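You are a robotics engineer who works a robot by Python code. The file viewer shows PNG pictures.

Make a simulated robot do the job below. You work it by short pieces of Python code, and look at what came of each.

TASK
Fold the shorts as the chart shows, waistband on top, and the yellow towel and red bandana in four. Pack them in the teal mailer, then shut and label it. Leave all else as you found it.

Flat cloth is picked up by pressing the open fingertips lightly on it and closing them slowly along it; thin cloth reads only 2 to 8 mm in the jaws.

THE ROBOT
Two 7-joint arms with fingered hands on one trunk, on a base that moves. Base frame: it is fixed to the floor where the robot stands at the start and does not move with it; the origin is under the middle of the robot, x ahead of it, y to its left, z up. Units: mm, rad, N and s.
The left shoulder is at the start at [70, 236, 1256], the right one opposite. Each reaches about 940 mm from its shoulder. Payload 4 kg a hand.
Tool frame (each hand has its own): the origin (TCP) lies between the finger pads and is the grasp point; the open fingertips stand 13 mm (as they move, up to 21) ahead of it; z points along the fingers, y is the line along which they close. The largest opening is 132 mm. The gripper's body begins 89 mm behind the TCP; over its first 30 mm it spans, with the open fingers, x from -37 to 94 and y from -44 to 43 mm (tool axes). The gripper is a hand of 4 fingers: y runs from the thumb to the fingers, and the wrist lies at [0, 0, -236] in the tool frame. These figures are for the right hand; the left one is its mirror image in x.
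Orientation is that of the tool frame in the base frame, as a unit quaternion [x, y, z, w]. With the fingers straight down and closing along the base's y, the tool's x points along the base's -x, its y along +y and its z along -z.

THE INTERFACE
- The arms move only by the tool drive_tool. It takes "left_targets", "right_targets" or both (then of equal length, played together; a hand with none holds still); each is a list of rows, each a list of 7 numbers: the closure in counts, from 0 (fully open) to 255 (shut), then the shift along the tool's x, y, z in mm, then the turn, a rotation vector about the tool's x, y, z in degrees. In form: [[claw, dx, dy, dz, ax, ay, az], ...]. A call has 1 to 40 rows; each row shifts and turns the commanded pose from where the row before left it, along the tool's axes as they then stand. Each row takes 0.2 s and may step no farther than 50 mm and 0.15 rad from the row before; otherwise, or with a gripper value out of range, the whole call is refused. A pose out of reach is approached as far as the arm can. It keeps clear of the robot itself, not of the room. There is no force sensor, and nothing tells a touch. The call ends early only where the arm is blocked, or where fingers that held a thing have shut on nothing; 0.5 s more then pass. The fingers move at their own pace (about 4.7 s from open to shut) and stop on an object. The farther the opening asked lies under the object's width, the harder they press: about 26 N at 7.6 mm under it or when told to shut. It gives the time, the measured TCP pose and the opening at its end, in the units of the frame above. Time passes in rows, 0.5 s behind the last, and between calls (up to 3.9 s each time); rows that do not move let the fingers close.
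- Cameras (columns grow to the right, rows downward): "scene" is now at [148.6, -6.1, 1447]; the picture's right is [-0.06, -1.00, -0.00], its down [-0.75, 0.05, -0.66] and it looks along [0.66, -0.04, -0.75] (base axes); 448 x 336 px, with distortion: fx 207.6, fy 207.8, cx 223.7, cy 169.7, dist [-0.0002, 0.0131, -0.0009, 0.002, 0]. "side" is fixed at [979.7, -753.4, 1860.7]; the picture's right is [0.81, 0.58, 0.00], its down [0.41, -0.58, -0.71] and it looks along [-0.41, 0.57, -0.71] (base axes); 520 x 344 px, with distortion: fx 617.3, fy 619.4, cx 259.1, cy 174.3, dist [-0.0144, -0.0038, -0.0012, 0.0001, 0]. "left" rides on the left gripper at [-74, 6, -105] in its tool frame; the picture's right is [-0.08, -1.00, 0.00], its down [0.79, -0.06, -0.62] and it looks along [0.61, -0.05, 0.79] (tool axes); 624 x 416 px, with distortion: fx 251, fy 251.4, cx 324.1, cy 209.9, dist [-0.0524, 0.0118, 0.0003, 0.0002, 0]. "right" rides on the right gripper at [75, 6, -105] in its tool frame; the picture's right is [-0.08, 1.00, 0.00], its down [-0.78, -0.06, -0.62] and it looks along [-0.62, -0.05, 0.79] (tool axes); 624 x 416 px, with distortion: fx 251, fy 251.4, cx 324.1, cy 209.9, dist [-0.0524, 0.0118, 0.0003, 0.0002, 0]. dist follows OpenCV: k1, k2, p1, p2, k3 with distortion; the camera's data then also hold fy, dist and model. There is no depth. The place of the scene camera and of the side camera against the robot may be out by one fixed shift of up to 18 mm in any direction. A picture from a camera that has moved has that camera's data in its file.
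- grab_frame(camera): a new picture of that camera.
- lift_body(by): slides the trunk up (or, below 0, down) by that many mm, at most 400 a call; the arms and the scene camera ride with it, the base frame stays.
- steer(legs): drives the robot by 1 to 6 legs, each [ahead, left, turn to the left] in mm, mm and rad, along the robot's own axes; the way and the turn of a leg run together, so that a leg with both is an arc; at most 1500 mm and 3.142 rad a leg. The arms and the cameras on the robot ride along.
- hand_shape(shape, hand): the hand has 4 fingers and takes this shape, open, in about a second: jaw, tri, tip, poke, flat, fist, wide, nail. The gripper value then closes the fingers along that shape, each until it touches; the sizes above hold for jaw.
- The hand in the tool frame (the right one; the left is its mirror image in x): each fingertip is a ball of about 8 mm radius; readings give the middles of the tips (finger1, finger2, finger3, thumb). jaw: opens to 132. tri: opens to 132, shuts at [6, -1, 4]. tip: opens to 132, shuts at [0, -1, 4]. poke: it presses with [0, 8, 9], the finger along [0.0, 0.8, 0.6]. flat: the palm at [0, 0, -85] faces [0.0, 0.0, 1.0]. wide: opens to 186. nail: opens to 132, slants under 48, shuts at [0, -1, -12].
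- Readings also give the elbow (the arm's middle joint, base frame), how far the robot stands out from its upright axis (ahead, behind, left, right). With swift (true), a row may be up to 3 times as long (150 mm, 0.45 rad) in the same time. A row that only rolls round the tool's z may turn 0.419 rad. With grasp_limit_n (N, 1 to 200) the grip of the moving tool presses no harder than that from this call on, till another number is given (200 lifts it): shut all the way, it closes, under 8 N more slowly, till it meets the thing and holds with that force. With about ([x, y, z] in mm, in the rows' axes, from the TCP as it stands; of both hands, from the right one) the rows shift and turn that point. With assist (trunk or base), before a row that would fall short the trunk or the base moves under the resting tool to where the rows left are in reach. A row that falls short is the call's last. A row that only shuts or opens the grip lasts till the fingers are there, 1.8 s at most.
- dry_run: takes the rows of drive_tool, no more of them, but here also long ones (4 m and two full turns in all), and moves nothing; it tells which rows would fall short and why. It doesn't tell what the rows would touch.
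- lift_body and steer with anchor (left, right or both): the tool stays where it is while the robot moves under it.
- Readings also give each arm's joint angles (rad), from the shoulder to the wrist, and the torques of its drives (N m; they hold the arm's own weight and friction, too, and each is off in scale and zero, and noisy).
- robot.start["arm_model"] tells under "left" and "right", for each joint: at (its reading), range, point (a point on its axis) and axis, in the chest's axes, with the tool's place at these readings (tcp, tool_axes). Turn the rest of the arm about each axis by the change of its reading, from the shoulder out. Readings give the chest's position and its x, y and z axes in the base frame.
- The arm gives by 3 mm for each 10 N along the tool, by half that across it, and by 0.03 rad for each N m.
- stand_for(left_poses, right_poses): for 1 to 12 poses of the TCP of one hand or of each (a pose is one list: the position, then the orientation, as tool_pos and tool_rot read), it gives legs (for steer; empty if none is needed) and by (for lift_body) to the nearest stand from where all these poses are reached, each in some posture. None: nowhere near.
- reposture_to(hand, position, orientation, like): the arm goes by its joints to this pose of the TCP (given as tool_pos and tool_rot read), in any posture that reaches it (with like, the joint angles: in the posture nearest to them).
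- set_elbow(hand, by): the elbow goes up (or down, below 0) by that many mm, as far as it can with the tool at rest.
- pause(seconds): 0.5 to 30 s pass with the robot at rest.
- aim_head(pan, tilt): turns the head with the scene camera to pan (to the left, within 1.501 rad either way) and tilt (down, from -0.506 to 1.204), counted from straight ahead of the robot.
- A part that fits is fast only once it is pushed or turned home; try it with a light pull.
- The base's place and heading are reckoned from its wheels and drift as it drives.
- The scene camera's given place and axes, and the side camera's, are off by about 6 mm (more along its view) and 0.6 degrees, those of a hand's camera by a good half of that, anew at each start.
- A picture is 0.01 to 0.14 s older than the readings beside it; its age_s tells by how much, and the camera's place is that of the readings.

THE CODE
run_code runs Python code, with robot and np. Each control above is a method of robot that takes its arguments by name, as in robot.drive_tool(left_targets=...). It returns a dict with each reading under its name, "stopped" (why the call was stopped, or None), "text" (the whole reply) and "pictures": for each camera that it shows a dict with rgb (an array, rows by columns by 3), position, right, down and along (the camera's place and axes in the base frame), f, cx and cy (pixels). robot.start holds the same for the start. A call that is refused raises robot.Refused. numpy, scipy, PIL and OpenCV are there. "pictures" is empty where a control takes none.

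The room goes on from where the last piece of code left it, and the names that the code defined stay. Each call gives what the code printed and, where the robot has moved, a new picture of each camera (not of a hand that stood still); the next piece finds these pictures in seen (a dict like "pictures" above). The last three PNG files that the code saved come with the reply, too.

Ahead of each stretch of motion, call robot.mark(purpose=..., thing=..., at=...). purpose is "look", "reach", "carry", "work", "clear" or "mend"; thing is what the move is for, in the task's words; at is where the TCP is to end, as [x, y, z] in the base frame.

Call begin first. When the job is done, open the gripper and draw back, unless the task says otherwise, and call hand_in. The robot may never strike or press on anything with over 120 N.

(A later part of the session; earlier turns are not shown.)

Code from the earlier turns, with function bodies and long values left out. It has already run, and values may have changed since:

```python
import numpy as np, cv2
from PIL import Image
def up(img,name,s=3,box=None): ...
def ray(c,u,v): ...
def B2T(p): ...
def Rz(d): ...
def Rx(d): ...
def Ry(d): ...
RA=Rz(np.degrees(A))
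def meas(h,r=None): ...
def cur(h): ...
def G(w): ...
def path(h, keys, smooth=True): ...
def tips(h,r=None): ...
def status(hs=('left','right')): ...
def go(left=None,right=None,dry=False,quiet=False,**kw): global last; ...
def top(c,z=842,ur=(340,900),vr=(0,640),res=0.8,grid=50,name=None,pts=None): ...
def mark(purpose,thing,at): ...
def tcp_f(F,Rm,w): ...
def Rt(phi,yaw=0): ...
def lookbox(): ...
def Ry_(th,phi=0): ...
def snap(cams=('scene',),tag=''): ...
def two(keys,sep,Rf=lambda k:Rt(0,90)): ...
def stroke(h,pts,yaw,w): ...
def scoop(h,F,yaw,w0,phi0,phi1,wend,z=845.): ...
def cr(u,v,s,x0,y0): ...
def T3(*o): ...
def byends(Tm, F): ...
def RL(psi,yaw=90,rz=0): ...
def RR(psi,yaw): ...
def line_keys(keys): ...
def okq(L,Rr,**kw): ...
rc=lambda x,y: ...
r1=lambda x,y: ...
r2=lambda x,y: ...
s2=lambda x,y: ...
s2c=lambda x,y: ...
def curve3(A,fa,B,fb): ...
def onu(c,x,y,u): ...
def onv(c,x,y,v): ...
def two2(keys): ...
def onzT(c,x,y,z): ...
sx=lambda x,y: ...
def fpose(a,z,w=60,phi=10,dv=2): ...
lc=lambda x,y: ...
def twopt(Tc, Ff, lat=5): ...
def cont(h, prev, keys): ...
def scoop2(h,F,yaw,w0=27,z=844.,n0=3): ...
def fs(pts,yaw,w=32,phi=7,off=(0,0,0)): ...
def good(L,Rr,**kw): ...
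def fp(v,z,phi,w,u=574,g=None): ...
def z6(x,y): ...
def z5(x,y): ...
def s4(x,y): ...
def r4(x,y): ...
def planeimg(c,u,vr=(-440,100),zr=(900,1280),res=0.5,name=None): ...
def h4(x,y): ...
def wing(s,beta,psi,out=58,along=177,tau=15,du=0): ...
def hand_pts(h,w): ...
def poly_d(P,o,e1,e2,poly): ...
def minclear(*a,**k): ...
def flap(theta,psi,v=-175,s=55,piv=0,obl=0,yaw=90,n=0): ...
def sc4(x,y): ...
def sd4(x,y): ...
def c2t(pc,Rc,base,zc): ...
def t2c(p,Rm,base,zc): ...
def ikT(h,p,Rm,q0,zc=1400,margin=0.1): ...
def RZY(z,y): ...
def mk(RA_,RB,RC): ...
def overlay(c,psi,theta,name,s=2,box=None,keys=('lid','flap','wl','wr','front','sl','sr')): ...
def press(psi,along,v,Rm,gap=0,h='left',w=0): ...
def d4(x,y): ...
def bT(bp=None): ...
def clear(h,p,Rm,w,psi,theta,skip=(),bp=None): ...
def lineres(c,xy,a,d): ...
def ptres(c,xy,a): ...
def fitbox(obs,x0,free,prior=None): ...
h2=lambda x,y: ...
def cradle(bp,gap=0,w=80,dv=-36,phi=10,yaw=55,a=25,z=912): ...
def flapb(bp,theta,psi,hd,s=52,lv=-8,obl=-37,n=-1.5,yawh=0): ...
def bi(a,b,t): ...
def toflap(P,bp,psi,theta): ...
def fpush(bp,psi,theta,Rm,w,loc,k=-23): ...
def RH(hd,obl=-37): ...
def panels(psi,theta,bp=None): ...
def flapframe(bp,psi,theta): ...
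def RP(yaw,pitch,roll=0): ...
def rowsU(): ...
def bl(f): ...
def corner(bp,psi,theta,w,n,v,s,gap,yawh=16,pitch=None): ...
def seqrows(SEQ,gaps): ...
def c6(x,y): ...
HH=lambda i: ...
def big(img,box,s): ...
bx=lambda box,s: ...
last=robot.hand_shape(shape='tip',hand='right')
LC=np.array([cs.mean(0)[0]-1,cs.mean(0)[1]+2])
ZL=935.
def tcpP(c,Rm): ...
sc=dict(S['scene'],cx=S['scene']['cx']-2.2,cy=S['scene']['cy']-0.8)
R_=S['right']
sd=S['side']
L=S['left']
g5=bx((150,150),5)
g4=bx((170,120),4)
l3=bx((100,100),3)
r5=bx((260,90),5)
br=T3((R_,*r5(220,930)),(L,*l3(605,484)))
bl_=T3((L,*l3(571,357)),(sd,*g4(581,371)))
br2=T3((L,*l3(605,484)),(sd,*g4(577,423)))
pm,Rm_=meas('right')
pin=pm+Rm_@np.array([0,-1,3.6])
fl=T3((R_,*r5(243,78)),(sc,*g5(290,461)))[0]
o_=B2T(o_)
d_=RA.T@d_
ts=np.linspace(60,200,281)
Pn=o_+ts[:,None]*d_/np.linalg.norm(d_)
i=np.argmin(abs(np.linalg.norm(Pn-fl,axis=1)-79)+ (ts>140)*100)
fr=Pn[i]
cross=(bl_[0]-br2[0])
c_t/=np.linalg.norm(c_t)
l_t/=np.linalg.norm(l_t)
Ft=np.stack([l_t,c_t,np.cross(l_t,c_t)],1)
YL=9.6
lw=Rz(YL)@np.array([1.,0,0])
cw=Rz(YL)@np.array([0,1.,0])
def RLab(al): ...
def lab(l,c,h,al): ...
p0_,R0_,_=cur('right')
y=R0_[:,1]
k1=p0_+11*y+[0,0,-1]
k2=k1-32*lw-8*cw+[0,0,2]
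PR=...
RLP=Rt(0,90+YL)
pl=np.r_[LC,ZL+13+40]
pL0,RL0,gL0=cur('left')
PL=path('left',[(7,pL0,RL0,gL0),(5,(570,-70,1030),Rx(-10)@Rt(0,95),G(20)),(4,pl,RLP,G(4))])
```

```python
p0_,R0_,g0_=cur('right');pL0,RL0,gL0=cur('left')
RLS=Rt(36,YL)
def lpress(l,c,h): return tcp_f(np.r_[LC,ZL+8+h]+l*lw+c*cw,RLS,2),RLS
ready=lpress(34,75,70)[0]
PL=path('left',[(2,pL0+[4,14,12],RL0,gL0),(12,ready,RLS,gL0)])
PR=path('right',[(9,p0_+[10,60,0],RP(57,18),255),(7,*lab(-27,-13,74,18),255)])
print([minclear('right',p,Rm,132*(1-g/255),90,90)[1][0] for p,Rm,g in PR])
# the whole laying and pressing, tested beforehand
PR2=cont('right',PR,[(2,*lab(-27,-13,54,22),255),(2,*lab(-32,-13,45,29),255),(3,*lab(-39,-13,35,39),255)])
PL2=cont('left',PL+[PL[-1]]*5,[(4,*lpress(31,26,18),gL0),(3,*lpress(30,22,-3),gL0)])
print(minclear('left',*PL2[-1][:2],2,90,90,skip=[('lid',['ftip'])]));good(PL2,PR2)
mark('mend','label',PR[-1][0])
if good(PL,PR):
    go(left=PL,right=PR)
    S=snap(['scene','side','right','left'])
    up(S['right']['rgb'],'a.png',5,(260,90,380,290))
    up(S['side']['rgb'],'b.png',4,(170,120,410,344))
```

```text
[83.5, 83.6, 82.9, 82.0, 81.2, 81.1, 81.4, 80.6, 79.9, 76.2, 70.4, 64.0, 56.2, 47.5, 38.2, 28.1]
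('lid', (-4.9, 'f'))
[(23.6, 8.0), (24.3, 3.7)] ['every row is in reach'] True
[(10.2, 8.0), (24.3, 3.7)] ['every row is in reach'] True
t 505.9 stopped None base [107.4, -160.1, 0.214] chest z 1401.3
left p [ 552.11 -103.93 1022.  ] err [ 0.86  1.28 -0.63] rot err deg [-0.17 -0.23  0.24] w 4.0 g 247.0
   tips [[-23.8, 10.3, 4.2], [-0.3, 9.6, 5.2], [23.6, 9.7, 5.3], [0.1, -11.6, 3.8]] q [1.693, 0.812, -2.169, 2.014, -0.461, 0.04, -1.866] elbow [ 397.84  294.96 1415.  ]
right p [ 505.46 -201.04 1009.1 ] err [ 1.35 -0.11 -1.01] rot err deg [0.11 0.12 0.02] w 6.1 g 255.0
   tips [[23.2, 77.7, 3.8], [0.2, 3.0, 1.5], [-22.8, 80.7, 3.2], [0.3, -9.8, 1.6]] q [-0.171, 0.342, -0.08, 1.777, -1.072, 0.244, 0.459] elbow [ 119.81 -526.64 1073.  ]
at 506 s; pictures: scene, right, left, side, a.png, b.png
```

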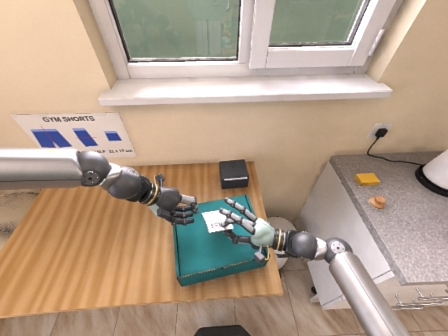

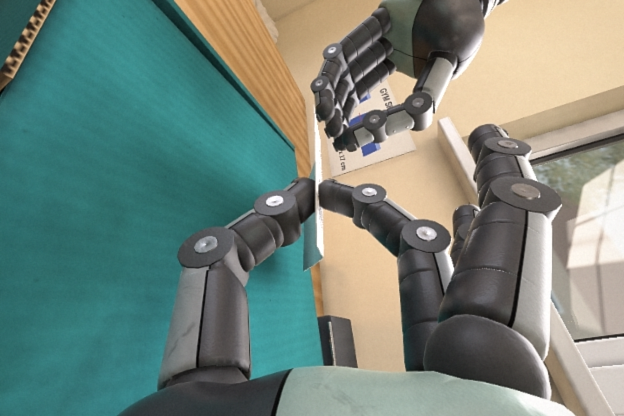

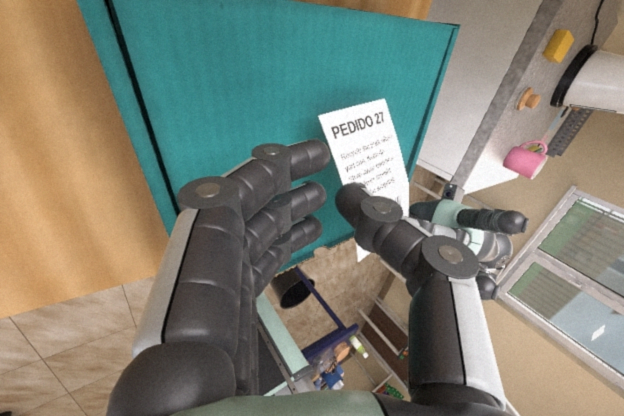

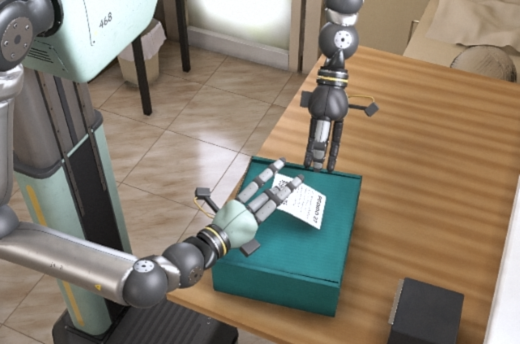

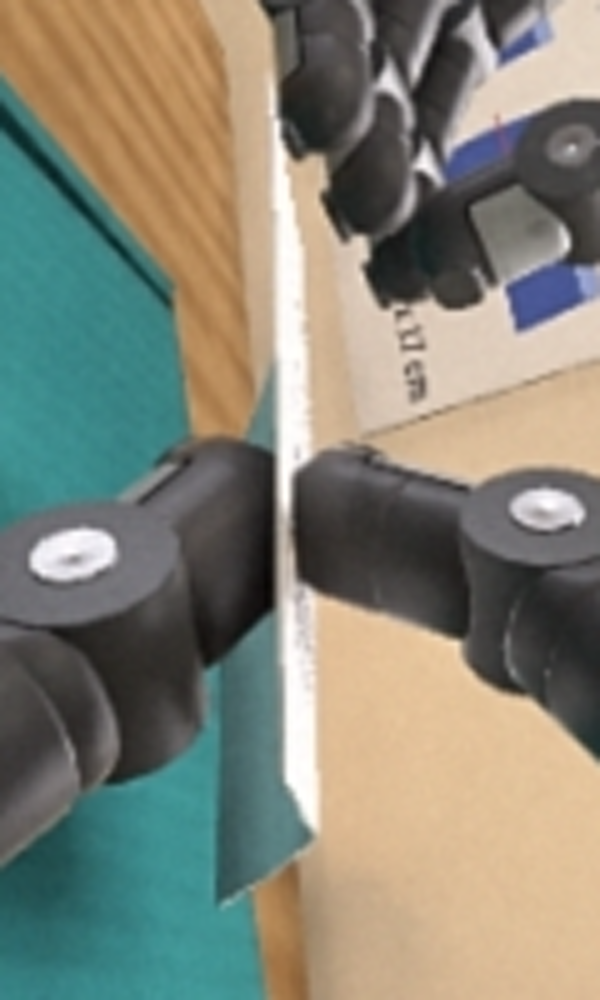

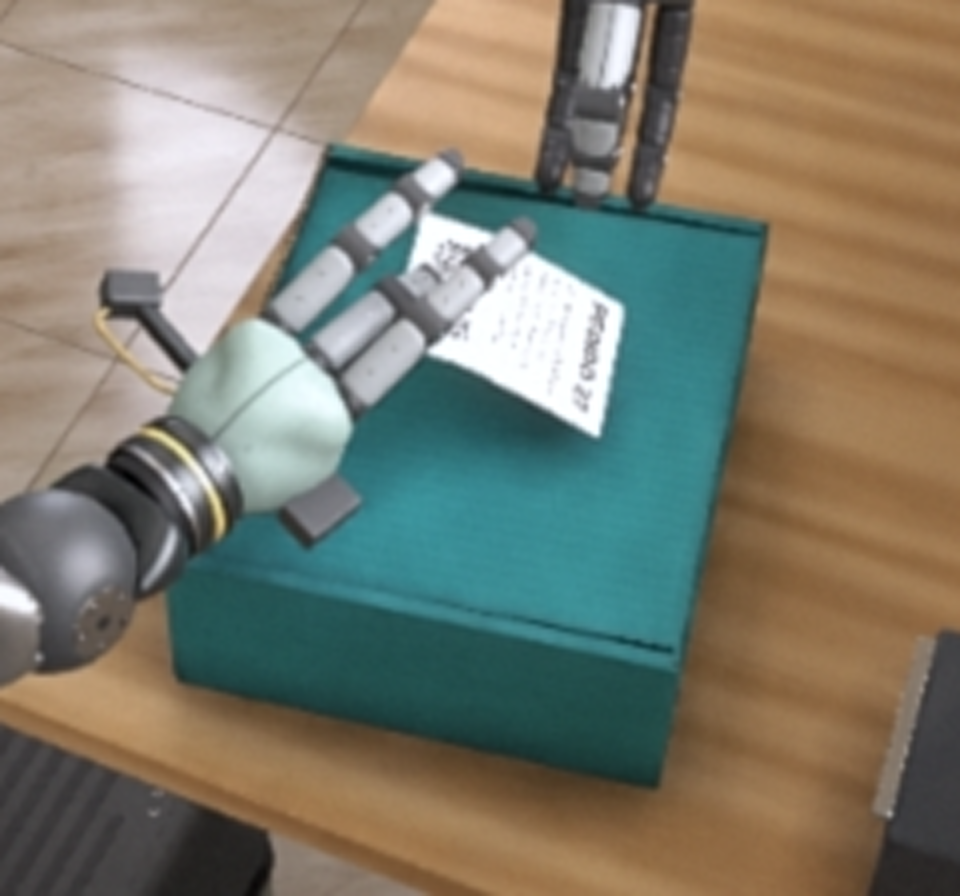

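```python
R_=S['right'];L=S['left'];sd=S['side']
br=T3((L,385,98),(R_,*r5(218,905)));br2=T3((L,385,98),(sd,*g4(599,438)));bl2=T3((L,318,115),(sd,*g4(626,306)))
print(br,br2,bl2);cr=bl2[0]-br2[0];print(cr,np.degrees(np.arcsin(cr[2]/np.linalg.norm(cr))),np.degrees(np.arctan2(-cr[0],cr[1])))
RLS=Rt(29,YL)
def lab2(l,c,h,al,roll): Rm=Rz(YL)@Rx(roll)@Ry(al)@Ft.T;return tcpP(np.r_[LC,ZL]+l*lw+c*cw+[0,0,h],Rm),Rm
RO=-4
PR=path('right',[(3,*lab2(-28,-13,54,21,RO),255),(2,*lab2(-32,-13,44,28,RO),255),(3,*lab2(-39,-13,34,37,RO),255)])
print([minclear('right',p,Rm,0,90,90)[1][0] for p,Rm,g in PR])
gL0=cur('left')[2]
PL=path('left',[(4,*lpress(33,58,52),gL0),(4,*lpress(31,27,18),gL0),(3,*lpress(30,23,-3),gL0)])
print(minclear('left',*PL[-1][:2],2,90,90,skip=[('lid',['ftip'])]));good(PL,PR)
```

```text
(array([ 594.04, -200.77,  955.7 ]), [1.1, 1.1]) (array([ 599.55, -200.66,  955.97]), [4.9, 4.9]) (array([ 585.67, -126.03,  969.02]), [5.1, 5.1])
[-13.88  74.63  13.05] 9.753208220358317 10.534279096536492
[22.7, 17.3, 12.5, 9.0, 6.3, 4.2, 2.7, 1.8]
('lid', (-4.0, 'f'))
[(13.1, 1.8), (7.2, 3.5)] ['every row is in reach'] True
at 506 s; pictures: scene, side
```

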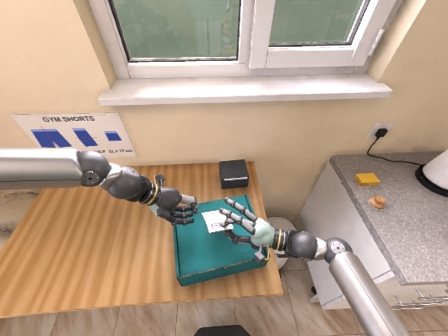

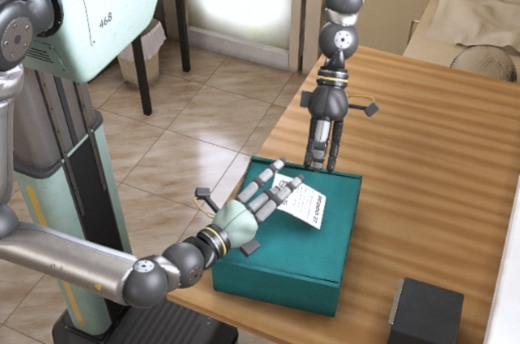

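```python
RO=-9
PR=path('right',[(3,*lab2(-28,-15,54,21,RO),255),(2,*lab2(-32,-15,43,27,RO),255),(3,*lab2(-39,-15,31,35,RO),255)])
print([minclear('right',p,Rm,0,90,90)[1][0] for p,Rm,g in PR])
PL=path('left',[(4,*lpress(33,58,52),gL0),(4,*lpress(31,27,18),gL0),(3,*lpress(30,23,-3),gL0)])
mark('work','label',PL[-1][0])
if good(PL,PR):
    go(left=PL,right=PR);print(tips('left'),last['left_joint torques'])
    S=snap(['scene','side','right','left'])
    up(S['scene']['rgb'],'a.png',5,(150,150,330,300))
    up(S['side']['rgb'],'b.png',4,(170,120,410,344))
```

```text
[23.8, 19.3, 15.3, 11.1, 7.5, 4.6, 2.1, 0.3]
[(13.1, 1.8), (6.9, 3.2)] ['every row is in reach'] True
t 509.3 stopped None base [107.4, -160.1, 0.214] chest z 1400.9
left p [ 556.85 -157.53  953.6 ] err [0.68 0.74 4.62] rot err deg [-0.34  0.04 -0.11] w 3.4 g 247.0
   tips [[-22.6, 7.9, 4.2], [0.0, 9.3, 5.0], [23.3, 7.8, 4.0], [0.1, -11.6, 3.8]] q [1.566, 0.541, -2.154, 1.84, -0.499, -0.058, -1.778] elbow [ 451.83  216.97 1382.1 ]
right p [ 494.3  -203.61  967.1 ] err [ 1.35  0.96 -0.88] rot err deg [ 0.11 -0.15 -0.09] w 5.9 g 255.0
   tips [[23.2, 77.7, 3.8], [0.2, 3.0, 1.5], [-22.8, 80.7, 3.2], [0.3, -9.8, 1.6]] q [-0.175, 0.365, -0.098, 1.861, -1.101, -0.051, 0.716] elbow [ 119.51 -532.5  1075.  ]
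[[ 578.33 -149.04  946.03]
 [ 555.9  -151.95  944.69]
 [ 533.06 -156.6   946.33]
 [ 558.73 -169.36  955.97]] [21.09, -0.97, 5.6, 1.15, -0.14, -0.4, -0.1]
at 509 s; pictures: scene, right, left, side, a.png, b.png
```

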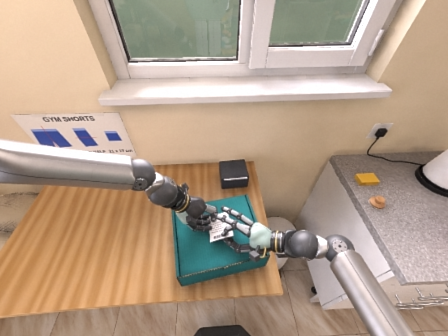

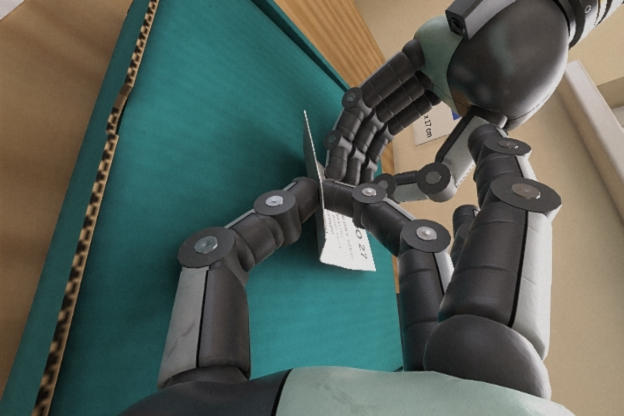

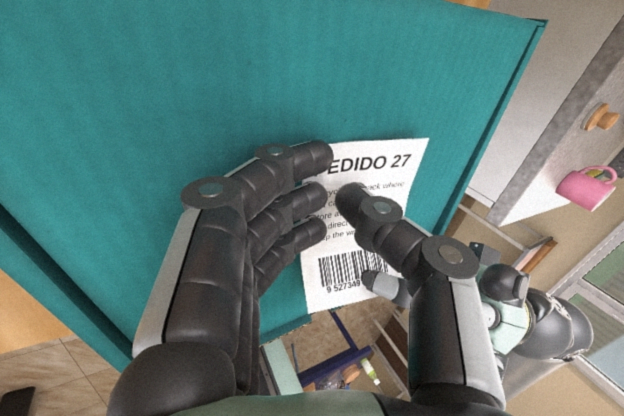

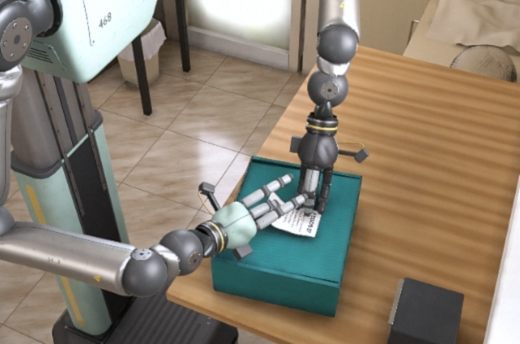

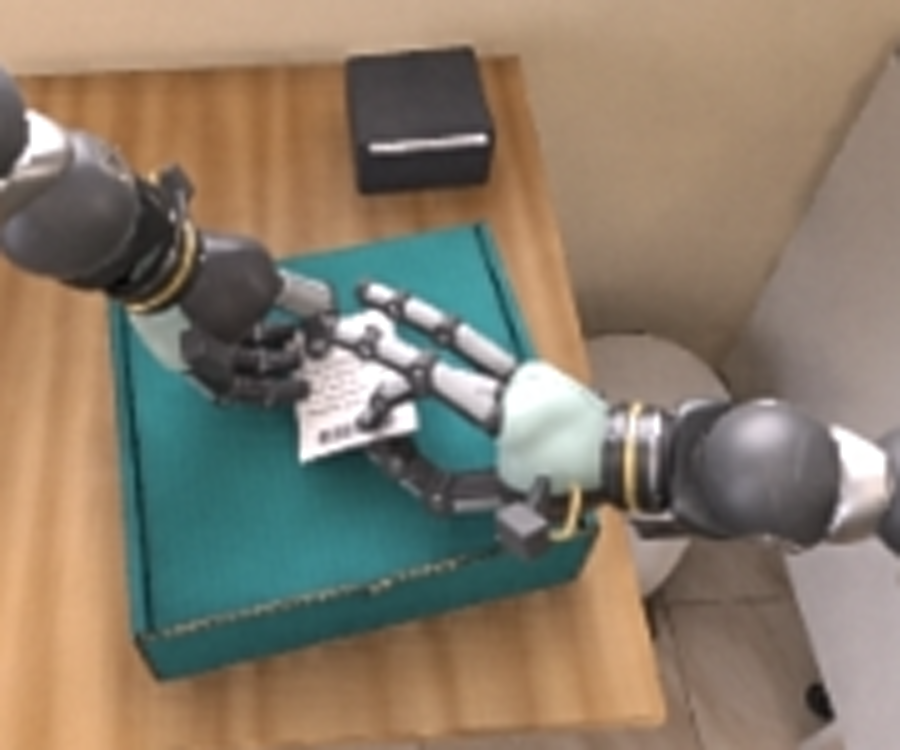

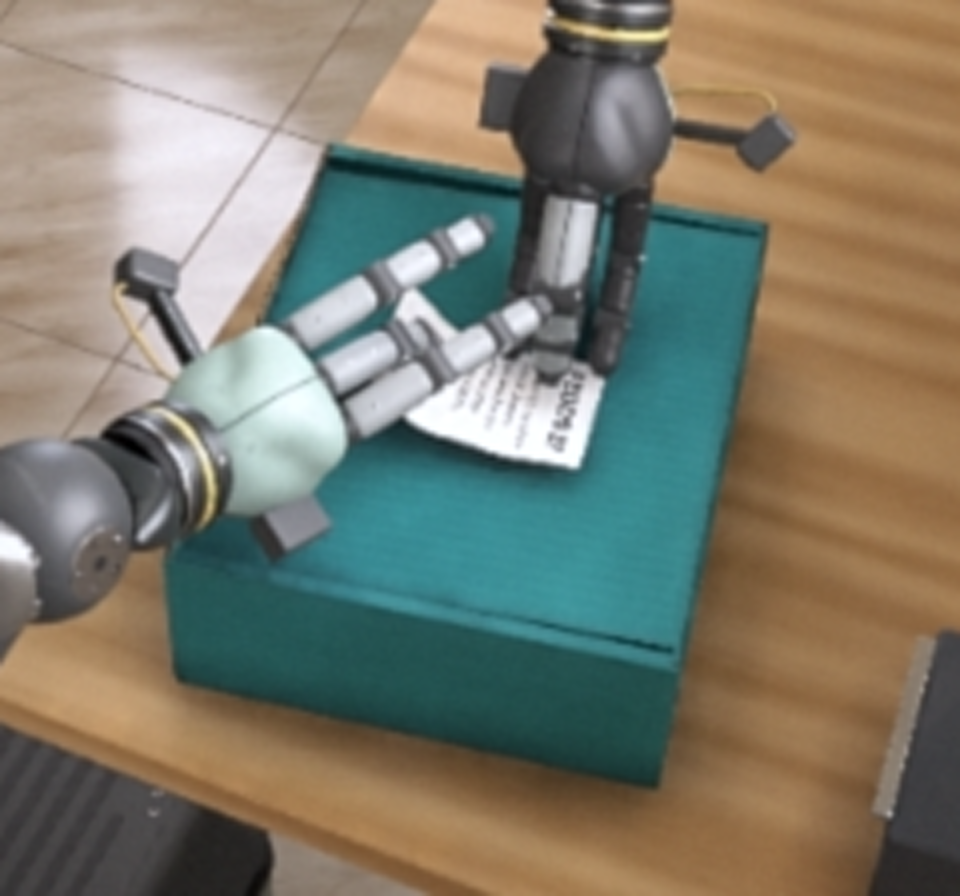

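```python
R_=S['right'];L=S['left'];sd=S['side']
up(L['rgb'],'a.png',5,(250,120,450,325));up(R_['rgb'],'b.png',5,(270,90,440,290))
a=top(L,935,(470,610),(-240,-110),0.25,10)
Image.fromarray(a).save('c.png')
print(T3((L,428,138),(R_,376,270)),T3((L,428,138),(sd,*g4(580,469))))
```

```text
(array([ 590.42, -217.06,  949.88]), [1.5, 1.5]) (array([ 596.4 , -216.93,  950.48]), [5.1, 5.1])
at 509 s; pictures: a.png, b.png, c.png
```

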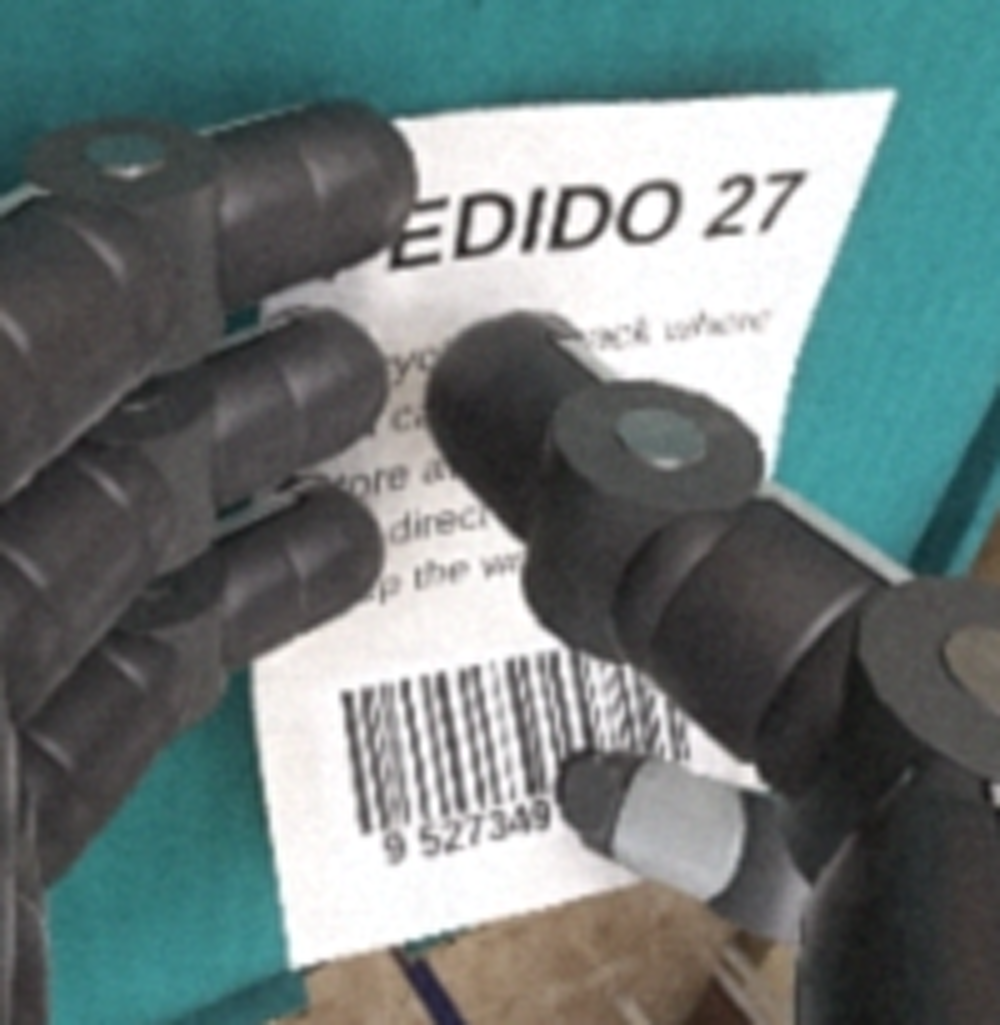

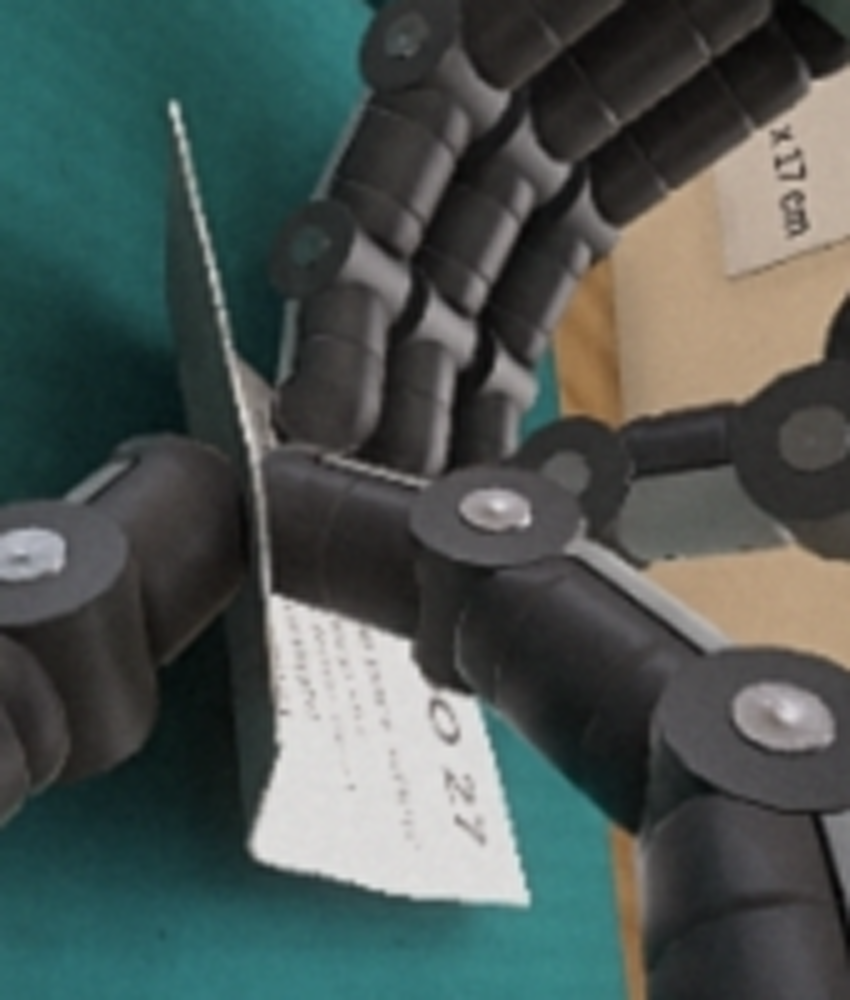

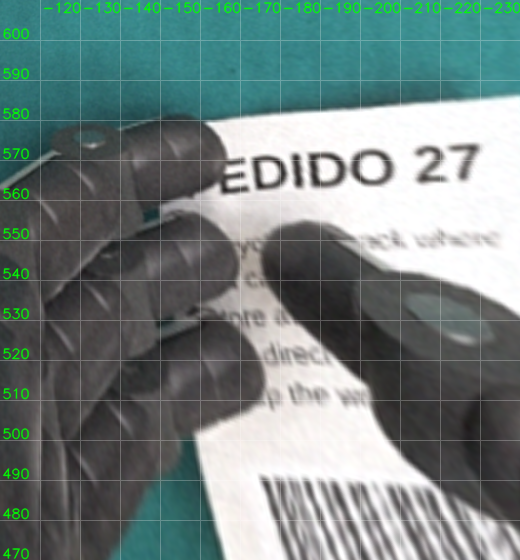

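```python
RLS=Rt(16,YL)
pL0,RL0,gL0=cur('left')
PL=path('left',[(2,pL0+[2,2,20],RL0,gL0),(4,*lpress(47,-1,20),gL0)])
PR=path('right',[(2,*cur('right')[:2],255),(3,*lab2(-37,-15,38,27,-6),255)])
print([minclear('right',p,Rm,0,90,90)[1][0] for p,Rm,g in PR])
PL2=cont('left',PL,[(3,*lpress(47,-3,-2.5),gL0)]);good(PL2,PR)
def hh(pl,pr):
    A_,_=hand_pts('left',2);WA=pl[0]+A_[:,:3]@pl[1].T
    B_=[];
    for x in(-23,23):
        for t in np.linspace(0,1,12): B_.append(np.array([x,30,-88])*(1-t)+np.array([x,79,3.5])*t)
    WB=pr[0]+np.array(B_)@pr[1].T
    return round((np.linalg.norm(WA[:,None]-WB[None],axis=2)-A_[:,3:4]-9).min(),1)
print('now',hh(cur('left'),cur('right')),[hh(a,PR[min(i,len(PR)-1)]) for i,a in enumerate(PL2)])
```

```text
[0.3, 0.3, -0.9, -0.5, 0.8]
[(13.2, 3.3), (3.4, 2.8)] ['every row is in reach'] True
now 19.7 [np.float64(14.2), np.float64(12.7), np.float64(11.8), np.float64(11.9), np.float64(12.1), np.float64(13.0), np.float64(10.8), np.float64(6.8), np.float64(1.9)]
at 509 s; pictures: scene, side
```

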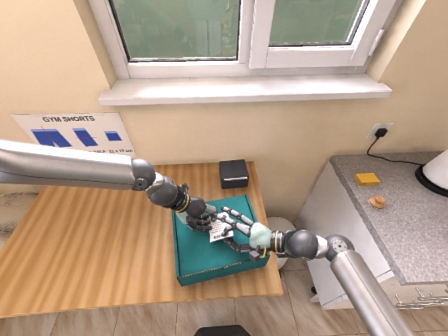

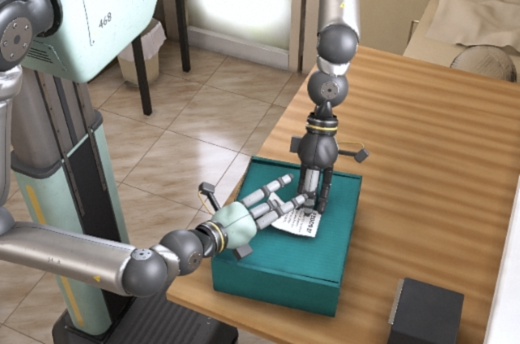

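```python
for ph,l,c,al,h,ro,yw in [(20,49,0,22,42,-6,0),(20,49,0,18,45,-6,0),(20,49,0,22,42,0,0),(19,49,-2,18,46,-3,0),(19,49,-2,22,42,-6,-20),(19,49,-2,22,42,-6,20)]:
    RLS=Rt(ph,YL+yw);a=lpress(l,c,-2.5);b=lab2(-35,-15,h,al,ro)
    print(ph,l,c,al,h,ro,yw,hh(a,b),hh(lpress(l,c,20),b),minclear('right',*b,0,90,90))
```

```text
20 49 0 22 42 -6 0 9.9 19.6 ('lid', (2.1, 't'))
20 49 0 18 45 -6 0 11.1 17.8 ('lid', (3.1, 't'))
20 49 0 22 42 0 0 16.5 22.0 ('lid', (-1.1, 't'))
19 49 -2 18 46 -3 0 10.9 17.5 ('lid', (2.4, 't'))
19 49 -2 22 42 -6 -20 13.5 13.2 ('lid', (2.1, 't'))
19 49 -2 22 42 -6 20 0.2 5.1 ('lid', (2.1, 't'))
at 509 s; pictures: none, as the robot has not moved
```

```python
RLS=Rt(19,YL-10)
PL=path('left',[(2,pL0+[4,6,20],RL0,gL0),(5,*lpress(48,-1,18),gL0)])
PR=path('right',[(1,*cur('right')[:2],255),(4,*lab2(-35,-15,42,22,-4),255)])
print([minclear('right',p,Rm,0,90,90)[1][0] for p,Rm,g in PR],[hh(a,PR[min(i,len(PR)-1)]) for i,a in enumerate(PL)],hh(lpress(48,-2,-2.5),PR[-1]))
mark('work','label',lpress(48,-2,-2.5)[0])
if good(PL,PR):
    go(left=PL,right=PR)
    S=snap(['scene','side','right','left'])
    up(S['left']['rgb'],'a.png',4,(220,100,470,340));up(S['right']['rgb'],'b.png',5,(270,90,440,290))
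    up(S['side']['rgb'],'c.png',6,(230,150,370,270))
```

```text
[0.3, -1.5, -1.9, -1.0, 1.0] [np.float64(16.8), np.float64(19.7), np.float64(21.7), np.float64(23.8), np.float64(24.9), np.float64(20.1), np.float64(16.2)] 11.7
[(14.0, 2.8), (4.5, 3.5)] ['every row is in reach'] True
t 511.9 stopped None base [107.4, -160.1, 0.212] chest z 1403.9
left p [ 576.91 -180.32  968.9 ] err [0.02 0.17 0.08] rot err deg [ 0.04  0.   -0.24] w 4.0 g 247.0
   tips [[-22.7, 9.5, 5.3], [0.3, 9.5, 5.0], [22.6, 11.5, 5.9], [0.1, -11.6, 3.8]] q [1.66, 0.316, -2.155, 1.682, -0.684, 0.098, -1.791] elbow [ 479.72  144.12 1417.  ]
right p [ 497.57 -204.09  978.1 ] err [ 0.95  0.04 -0.33] rot err deg [ 0.19 -0.06  0.01] w 5.8 g 255.0
   tips [[23.2, 77.7, 3.8], [0.2, 3.0, 1.5], [-22.8, 80.7, 3.2], [0.3, -9.8, 1.6]] q [-0.185, 0.353, -0.098, 1.756, -1.068, 0.171, 0.456] elbow [ 115.08 -529.74 1077.  ]
at 512 s; pictures: scene, right, left, side, a.png, b.png, c.png
```

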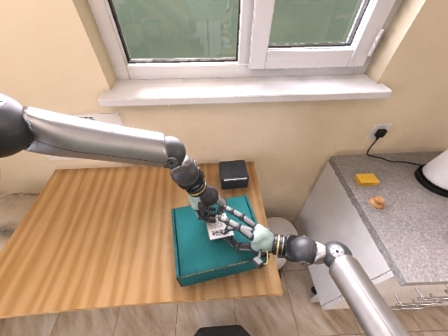

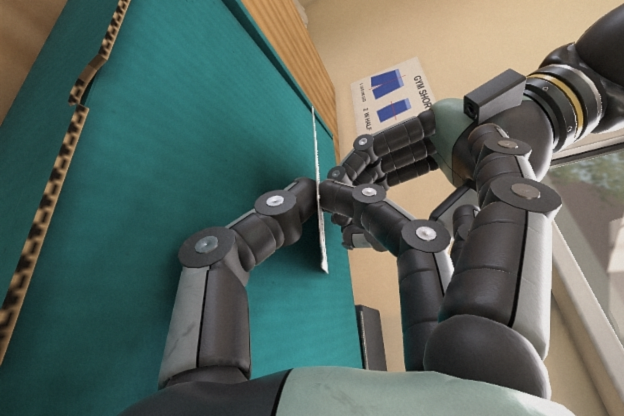

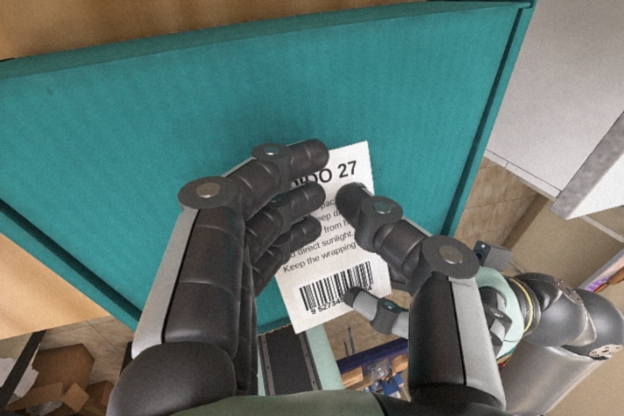

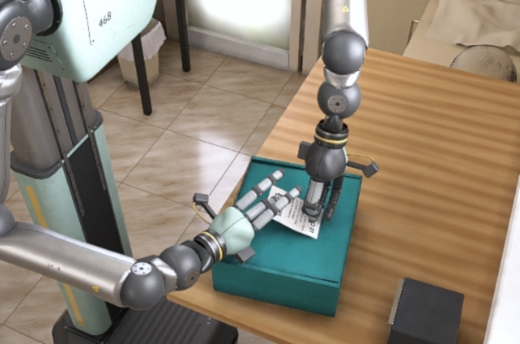

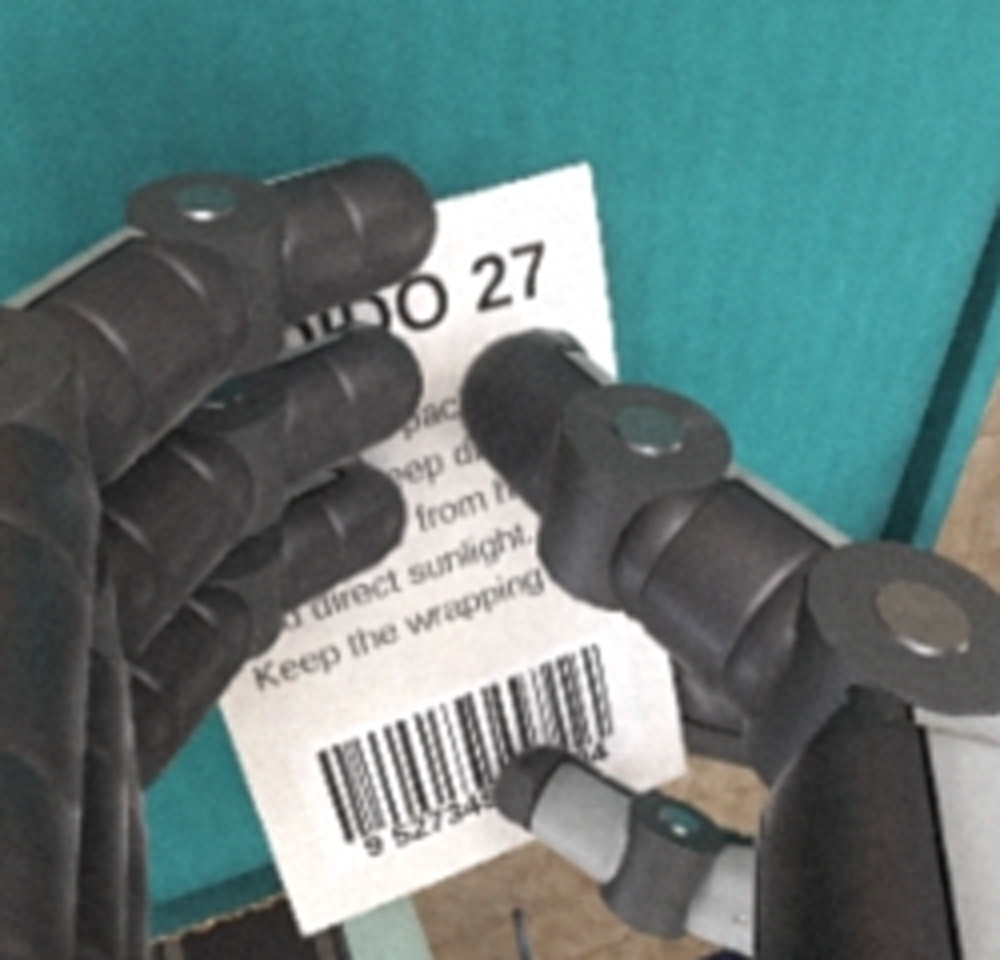

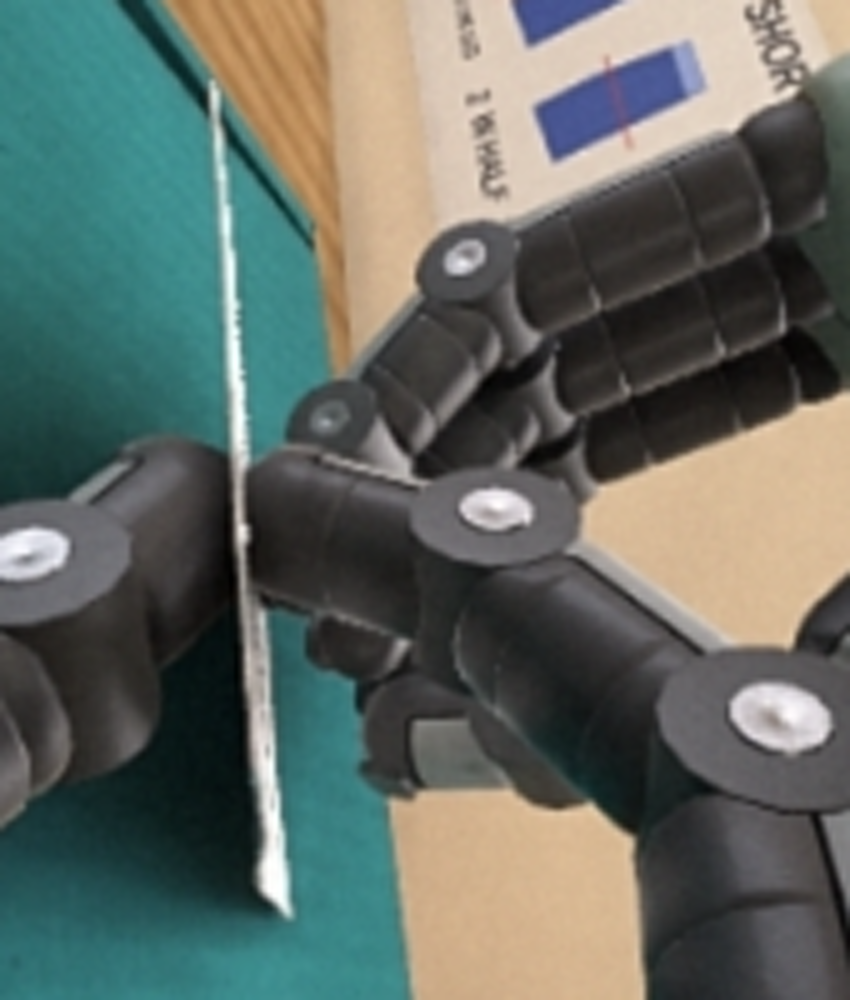

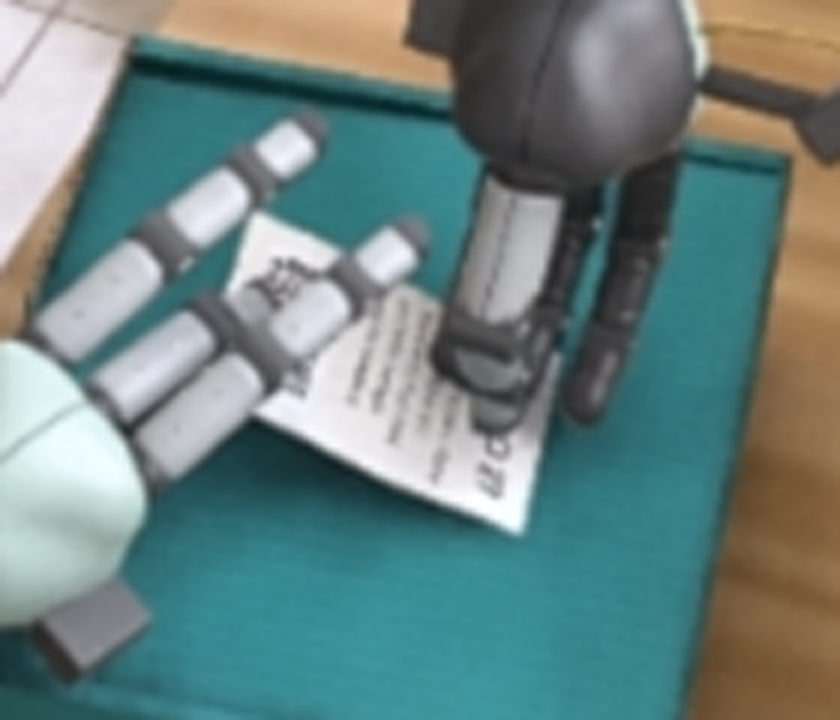

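```python
PL=path('left',[(2,*lpress(49,-2,5),gL0),(3,*lpress(49,-2,-3),gL0)])
PR=path('right',[(3,*lab2(-34,-15,39,25,-4),255)])
print(minclear('right',*PR[-1][:2],0,90,90),hh(PL[-1],PR[-1]))
if good(PL,PR):
    go(left=PL,right=PR);print(tips('left'))
    S=snap(['scene','side','right','left'])
    up(S['left']['rgb'],'a.png',4,(220,100,470,340));up(S['right']['rgb'],'b.png',5,(270,90,440,290))
    up(S['side']['rgb'],'c.png',6,(230,150,370,270))
```

```text
('lid', (-0.4, 't')) 11.9
[(7.6, 0.0), (1.0, 1.0)] ['every row is in reach'] True
t 513.4 stopped None base [107.3, -160.1, 0.214] chest z 1403.9
left p [ 578.52 -180.45  951.9 ] err [0.48 0.86 4.08] rot err deg [ 0.   -0.31 -0.07] w 4.0 g 247.0
   tips [[-22.9, 7.9, 4.5], [-0.6, 8.3, 4.2], [22.8, 7.9, 5.2], [0.1, -11.6, 3.8]] q [1.623, 0.302, -2.166, 1.646, -0.665, 0.086, -1.812] elbow [ 480.94  139.68 1405.  ]
right p [ 498.72 -203.    975.6 ] err [1.04 0.94 0.1 ] rot err deg [-0.09  0.15  0.3 ] w 4.9 g 255.0
   tips [[23.2, 77.7, 3.8], [0.2, 3.0, 1.5], [-22.8, 80.7, 3.2], [0.3, -9.8, 1.6]] q [-0.171, 0.354, -0.099, 1.758, -1.079, 0.138, 0.515] elbow [ 120.2  -529.68 1077.1 ]
[[ 601.51 -174.63  945.2 ]
 [ 579.21 -173.97  945.23]
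 [ 555.81 -174.49  944.29]
 [ 578.32 -192.65  952.08]]
at 513 s; pictures: scene, left, side, a.png, b.png, c.png
```

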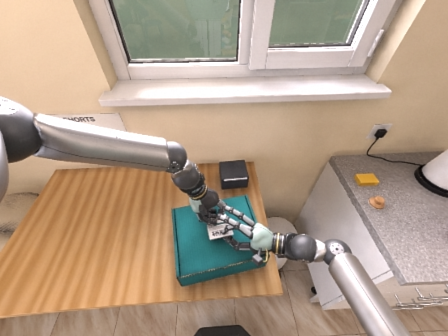

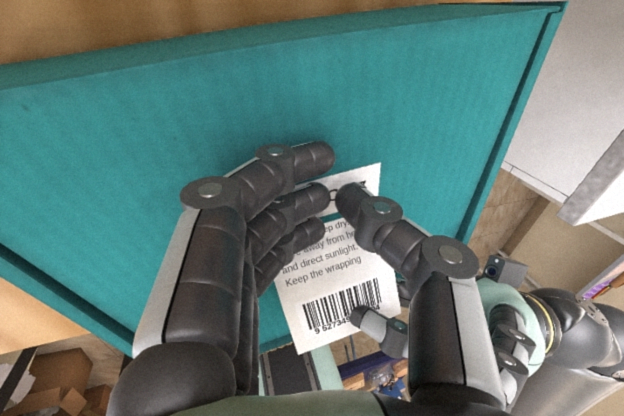

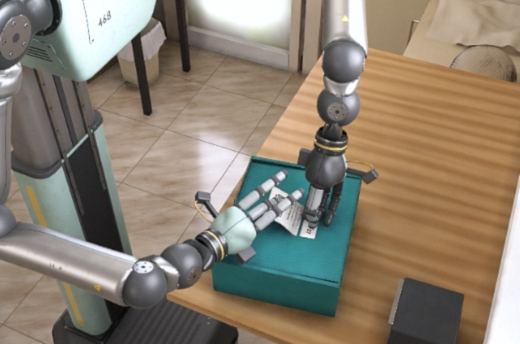

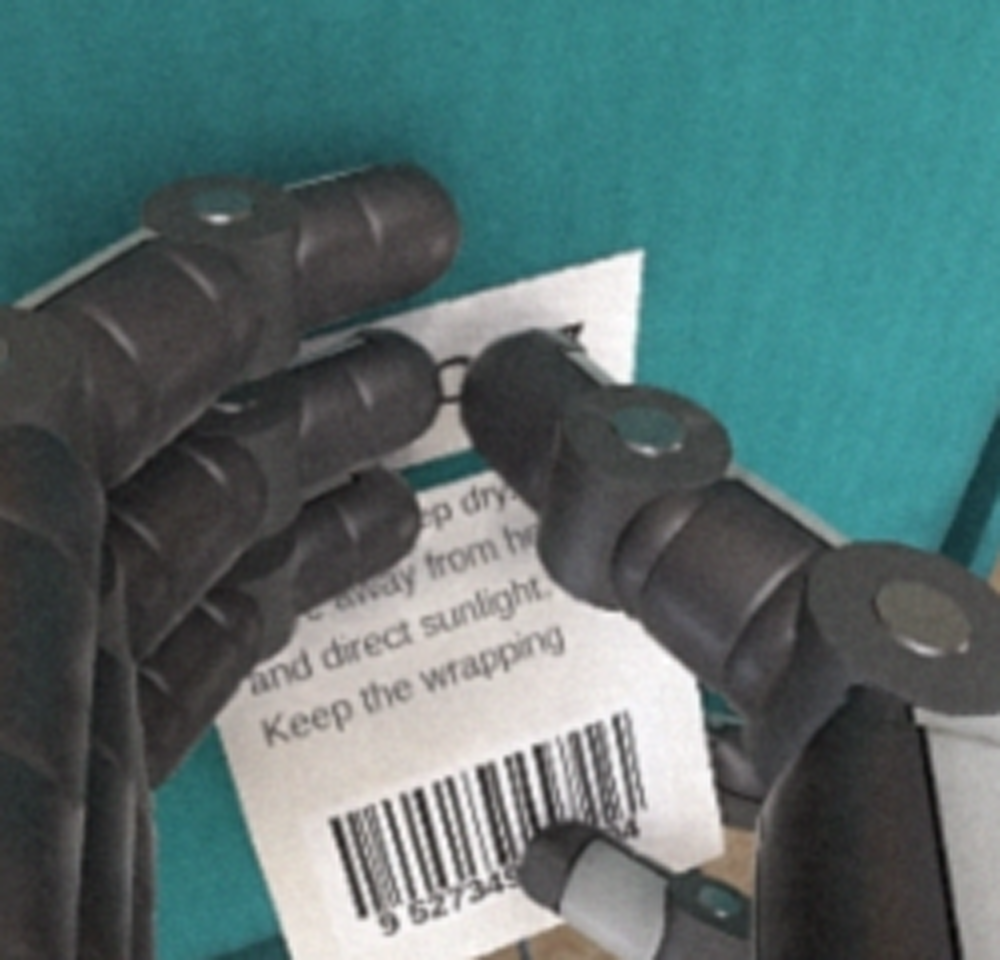

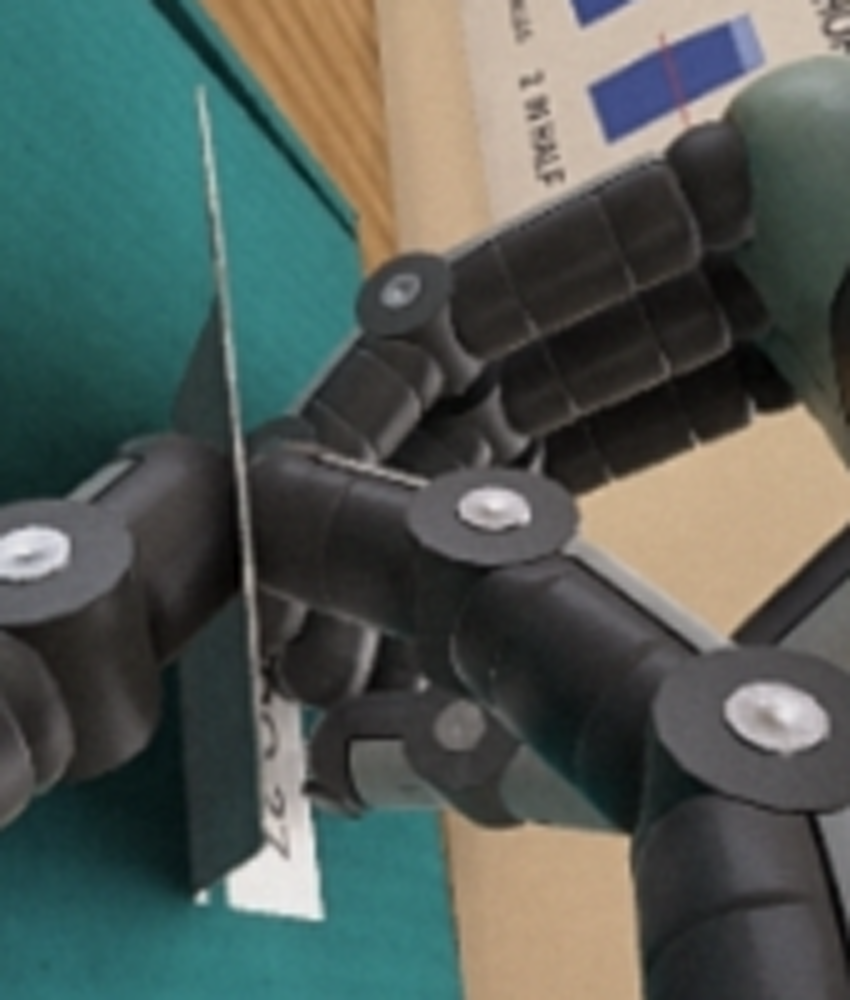

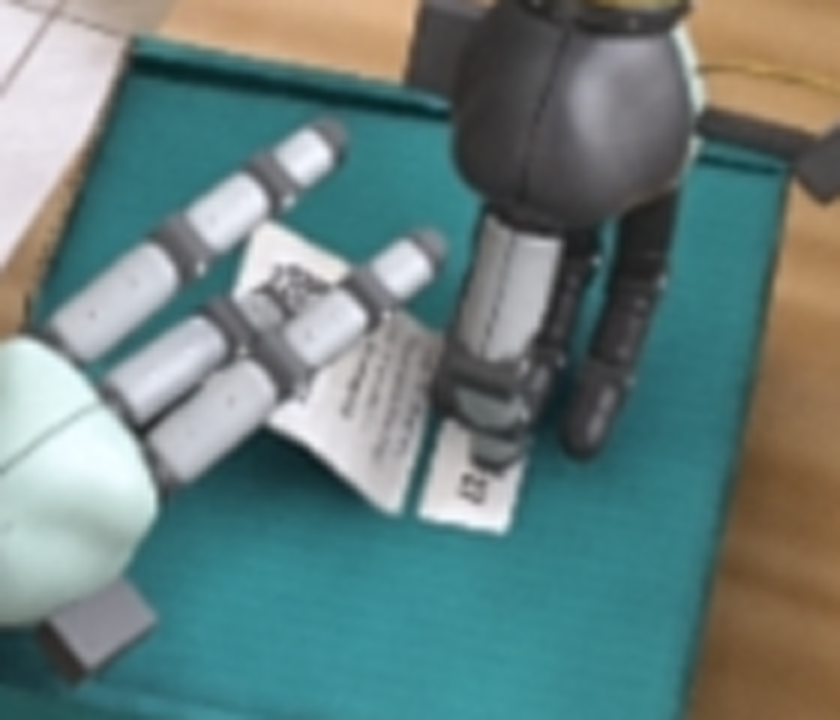

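```python
def hh(pl,pr,tip=(100,-10)):
    A_,_=hand_pts('left',2);WA=pl[0]+A_[:,:3]@pl[1].T;B_=[]
    for x in(-23,23):
        for t in np.linspace(0,1,12): B_.append(np.array([x,30,-88])*(1-t)+np.array([x,*tip])*t)
    WB=pr[0]+np.array(B_)@pr[1].T
    return round((np.linalg.norm(WA[:,None]-WB[None],axis=2)-A_[:,3:4]-9).min(),1)
p0_,R0_,_=cur('right');y=R0_[:,1]
R1=Rz(YL)@Rx(-8)@Ry(24)@Ft.T
k1=p0_+5*y-6*lw-1*cw
PR=path('right',[(3,k1,R1,G(14)),(2,k1-9*lw+1*y,R1,G(18)),(4,k1-34*lw-5*cw+[0,0,1],R1,G(18))])
print([minclear('right',p,Rm,132*(1-g/255),90,90)[1][0] for p,Rm,g in PR],[hh(meas('left'),b) for b in PR])
mark('clear','label',PR[-1][0])
if good(None,PR):
    go(right=PR);status(('left',))
    S=snap(['scene','side','right','left'])
    up(S['left']['rgb'],'a.png',4,(220,100,470,380));up(S['right']['rgb'],'b.png',4,(220,60,460,320))
    up(S['side']['rgb'],'c.png',6,(220,150,370,280))
```

```text
[0.8, 1.5, 1.7, 1.7, 1.5, 1.5, 1.5, 1.5, 1.5] [np.float64(21.2), np.float64(20.5), np.float64(20.1), np.float64(21.6), np.float64(23.9), np.float64(27.1), np.float64(31.5), np.float64(36.8), np.float64(43.2)]
[(7.6, 1.4)] ['every row is in reach'] True
t 516.4 stopped None base [107.3, -160.1, 0.214] chest z 1400.2
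right p [ 462.17 -216.1   980.1 ] err [ 0.91  0.32 -0.98] rot err deg [ 0.45 -0.09  0.18] w 18.5 g 220.0
   tips [[22.8, 101.9, -12.7], [0.0, 16.1, 5.0], [-22.3, 102.0, -12.5], [0.7, -19.2, 4.1]] q [-0.297, 0.389, -0.052, 1.908, -1.066, 0.101, 0.508] elbow [  80.66 -542.88 1083.2 ]
t 516.4 stopped None base [107.3, -160.1, 0.214] chest z 1400.2
left p [ 578.59 -182.1   953.7 ] err [ 0.54 -0.79  5.88] rot err deg [-0.25 -0.42 -0.15] w 4.0 g 247.0
   tips [[-23.3, 10.1, 4.6], [0.0, 10.0, 4.4], [23.7, 9.8, 4.9], [0.1, -11.6, 3.8]] q [1.634, 0.305, -2.162, 1.655, -0.668, 0.086, -1.808] elbow [ 480.93  140.6  1403.9 ]
at 516 s; pictures: scene, right, side, a.png, b.png, c.png
```

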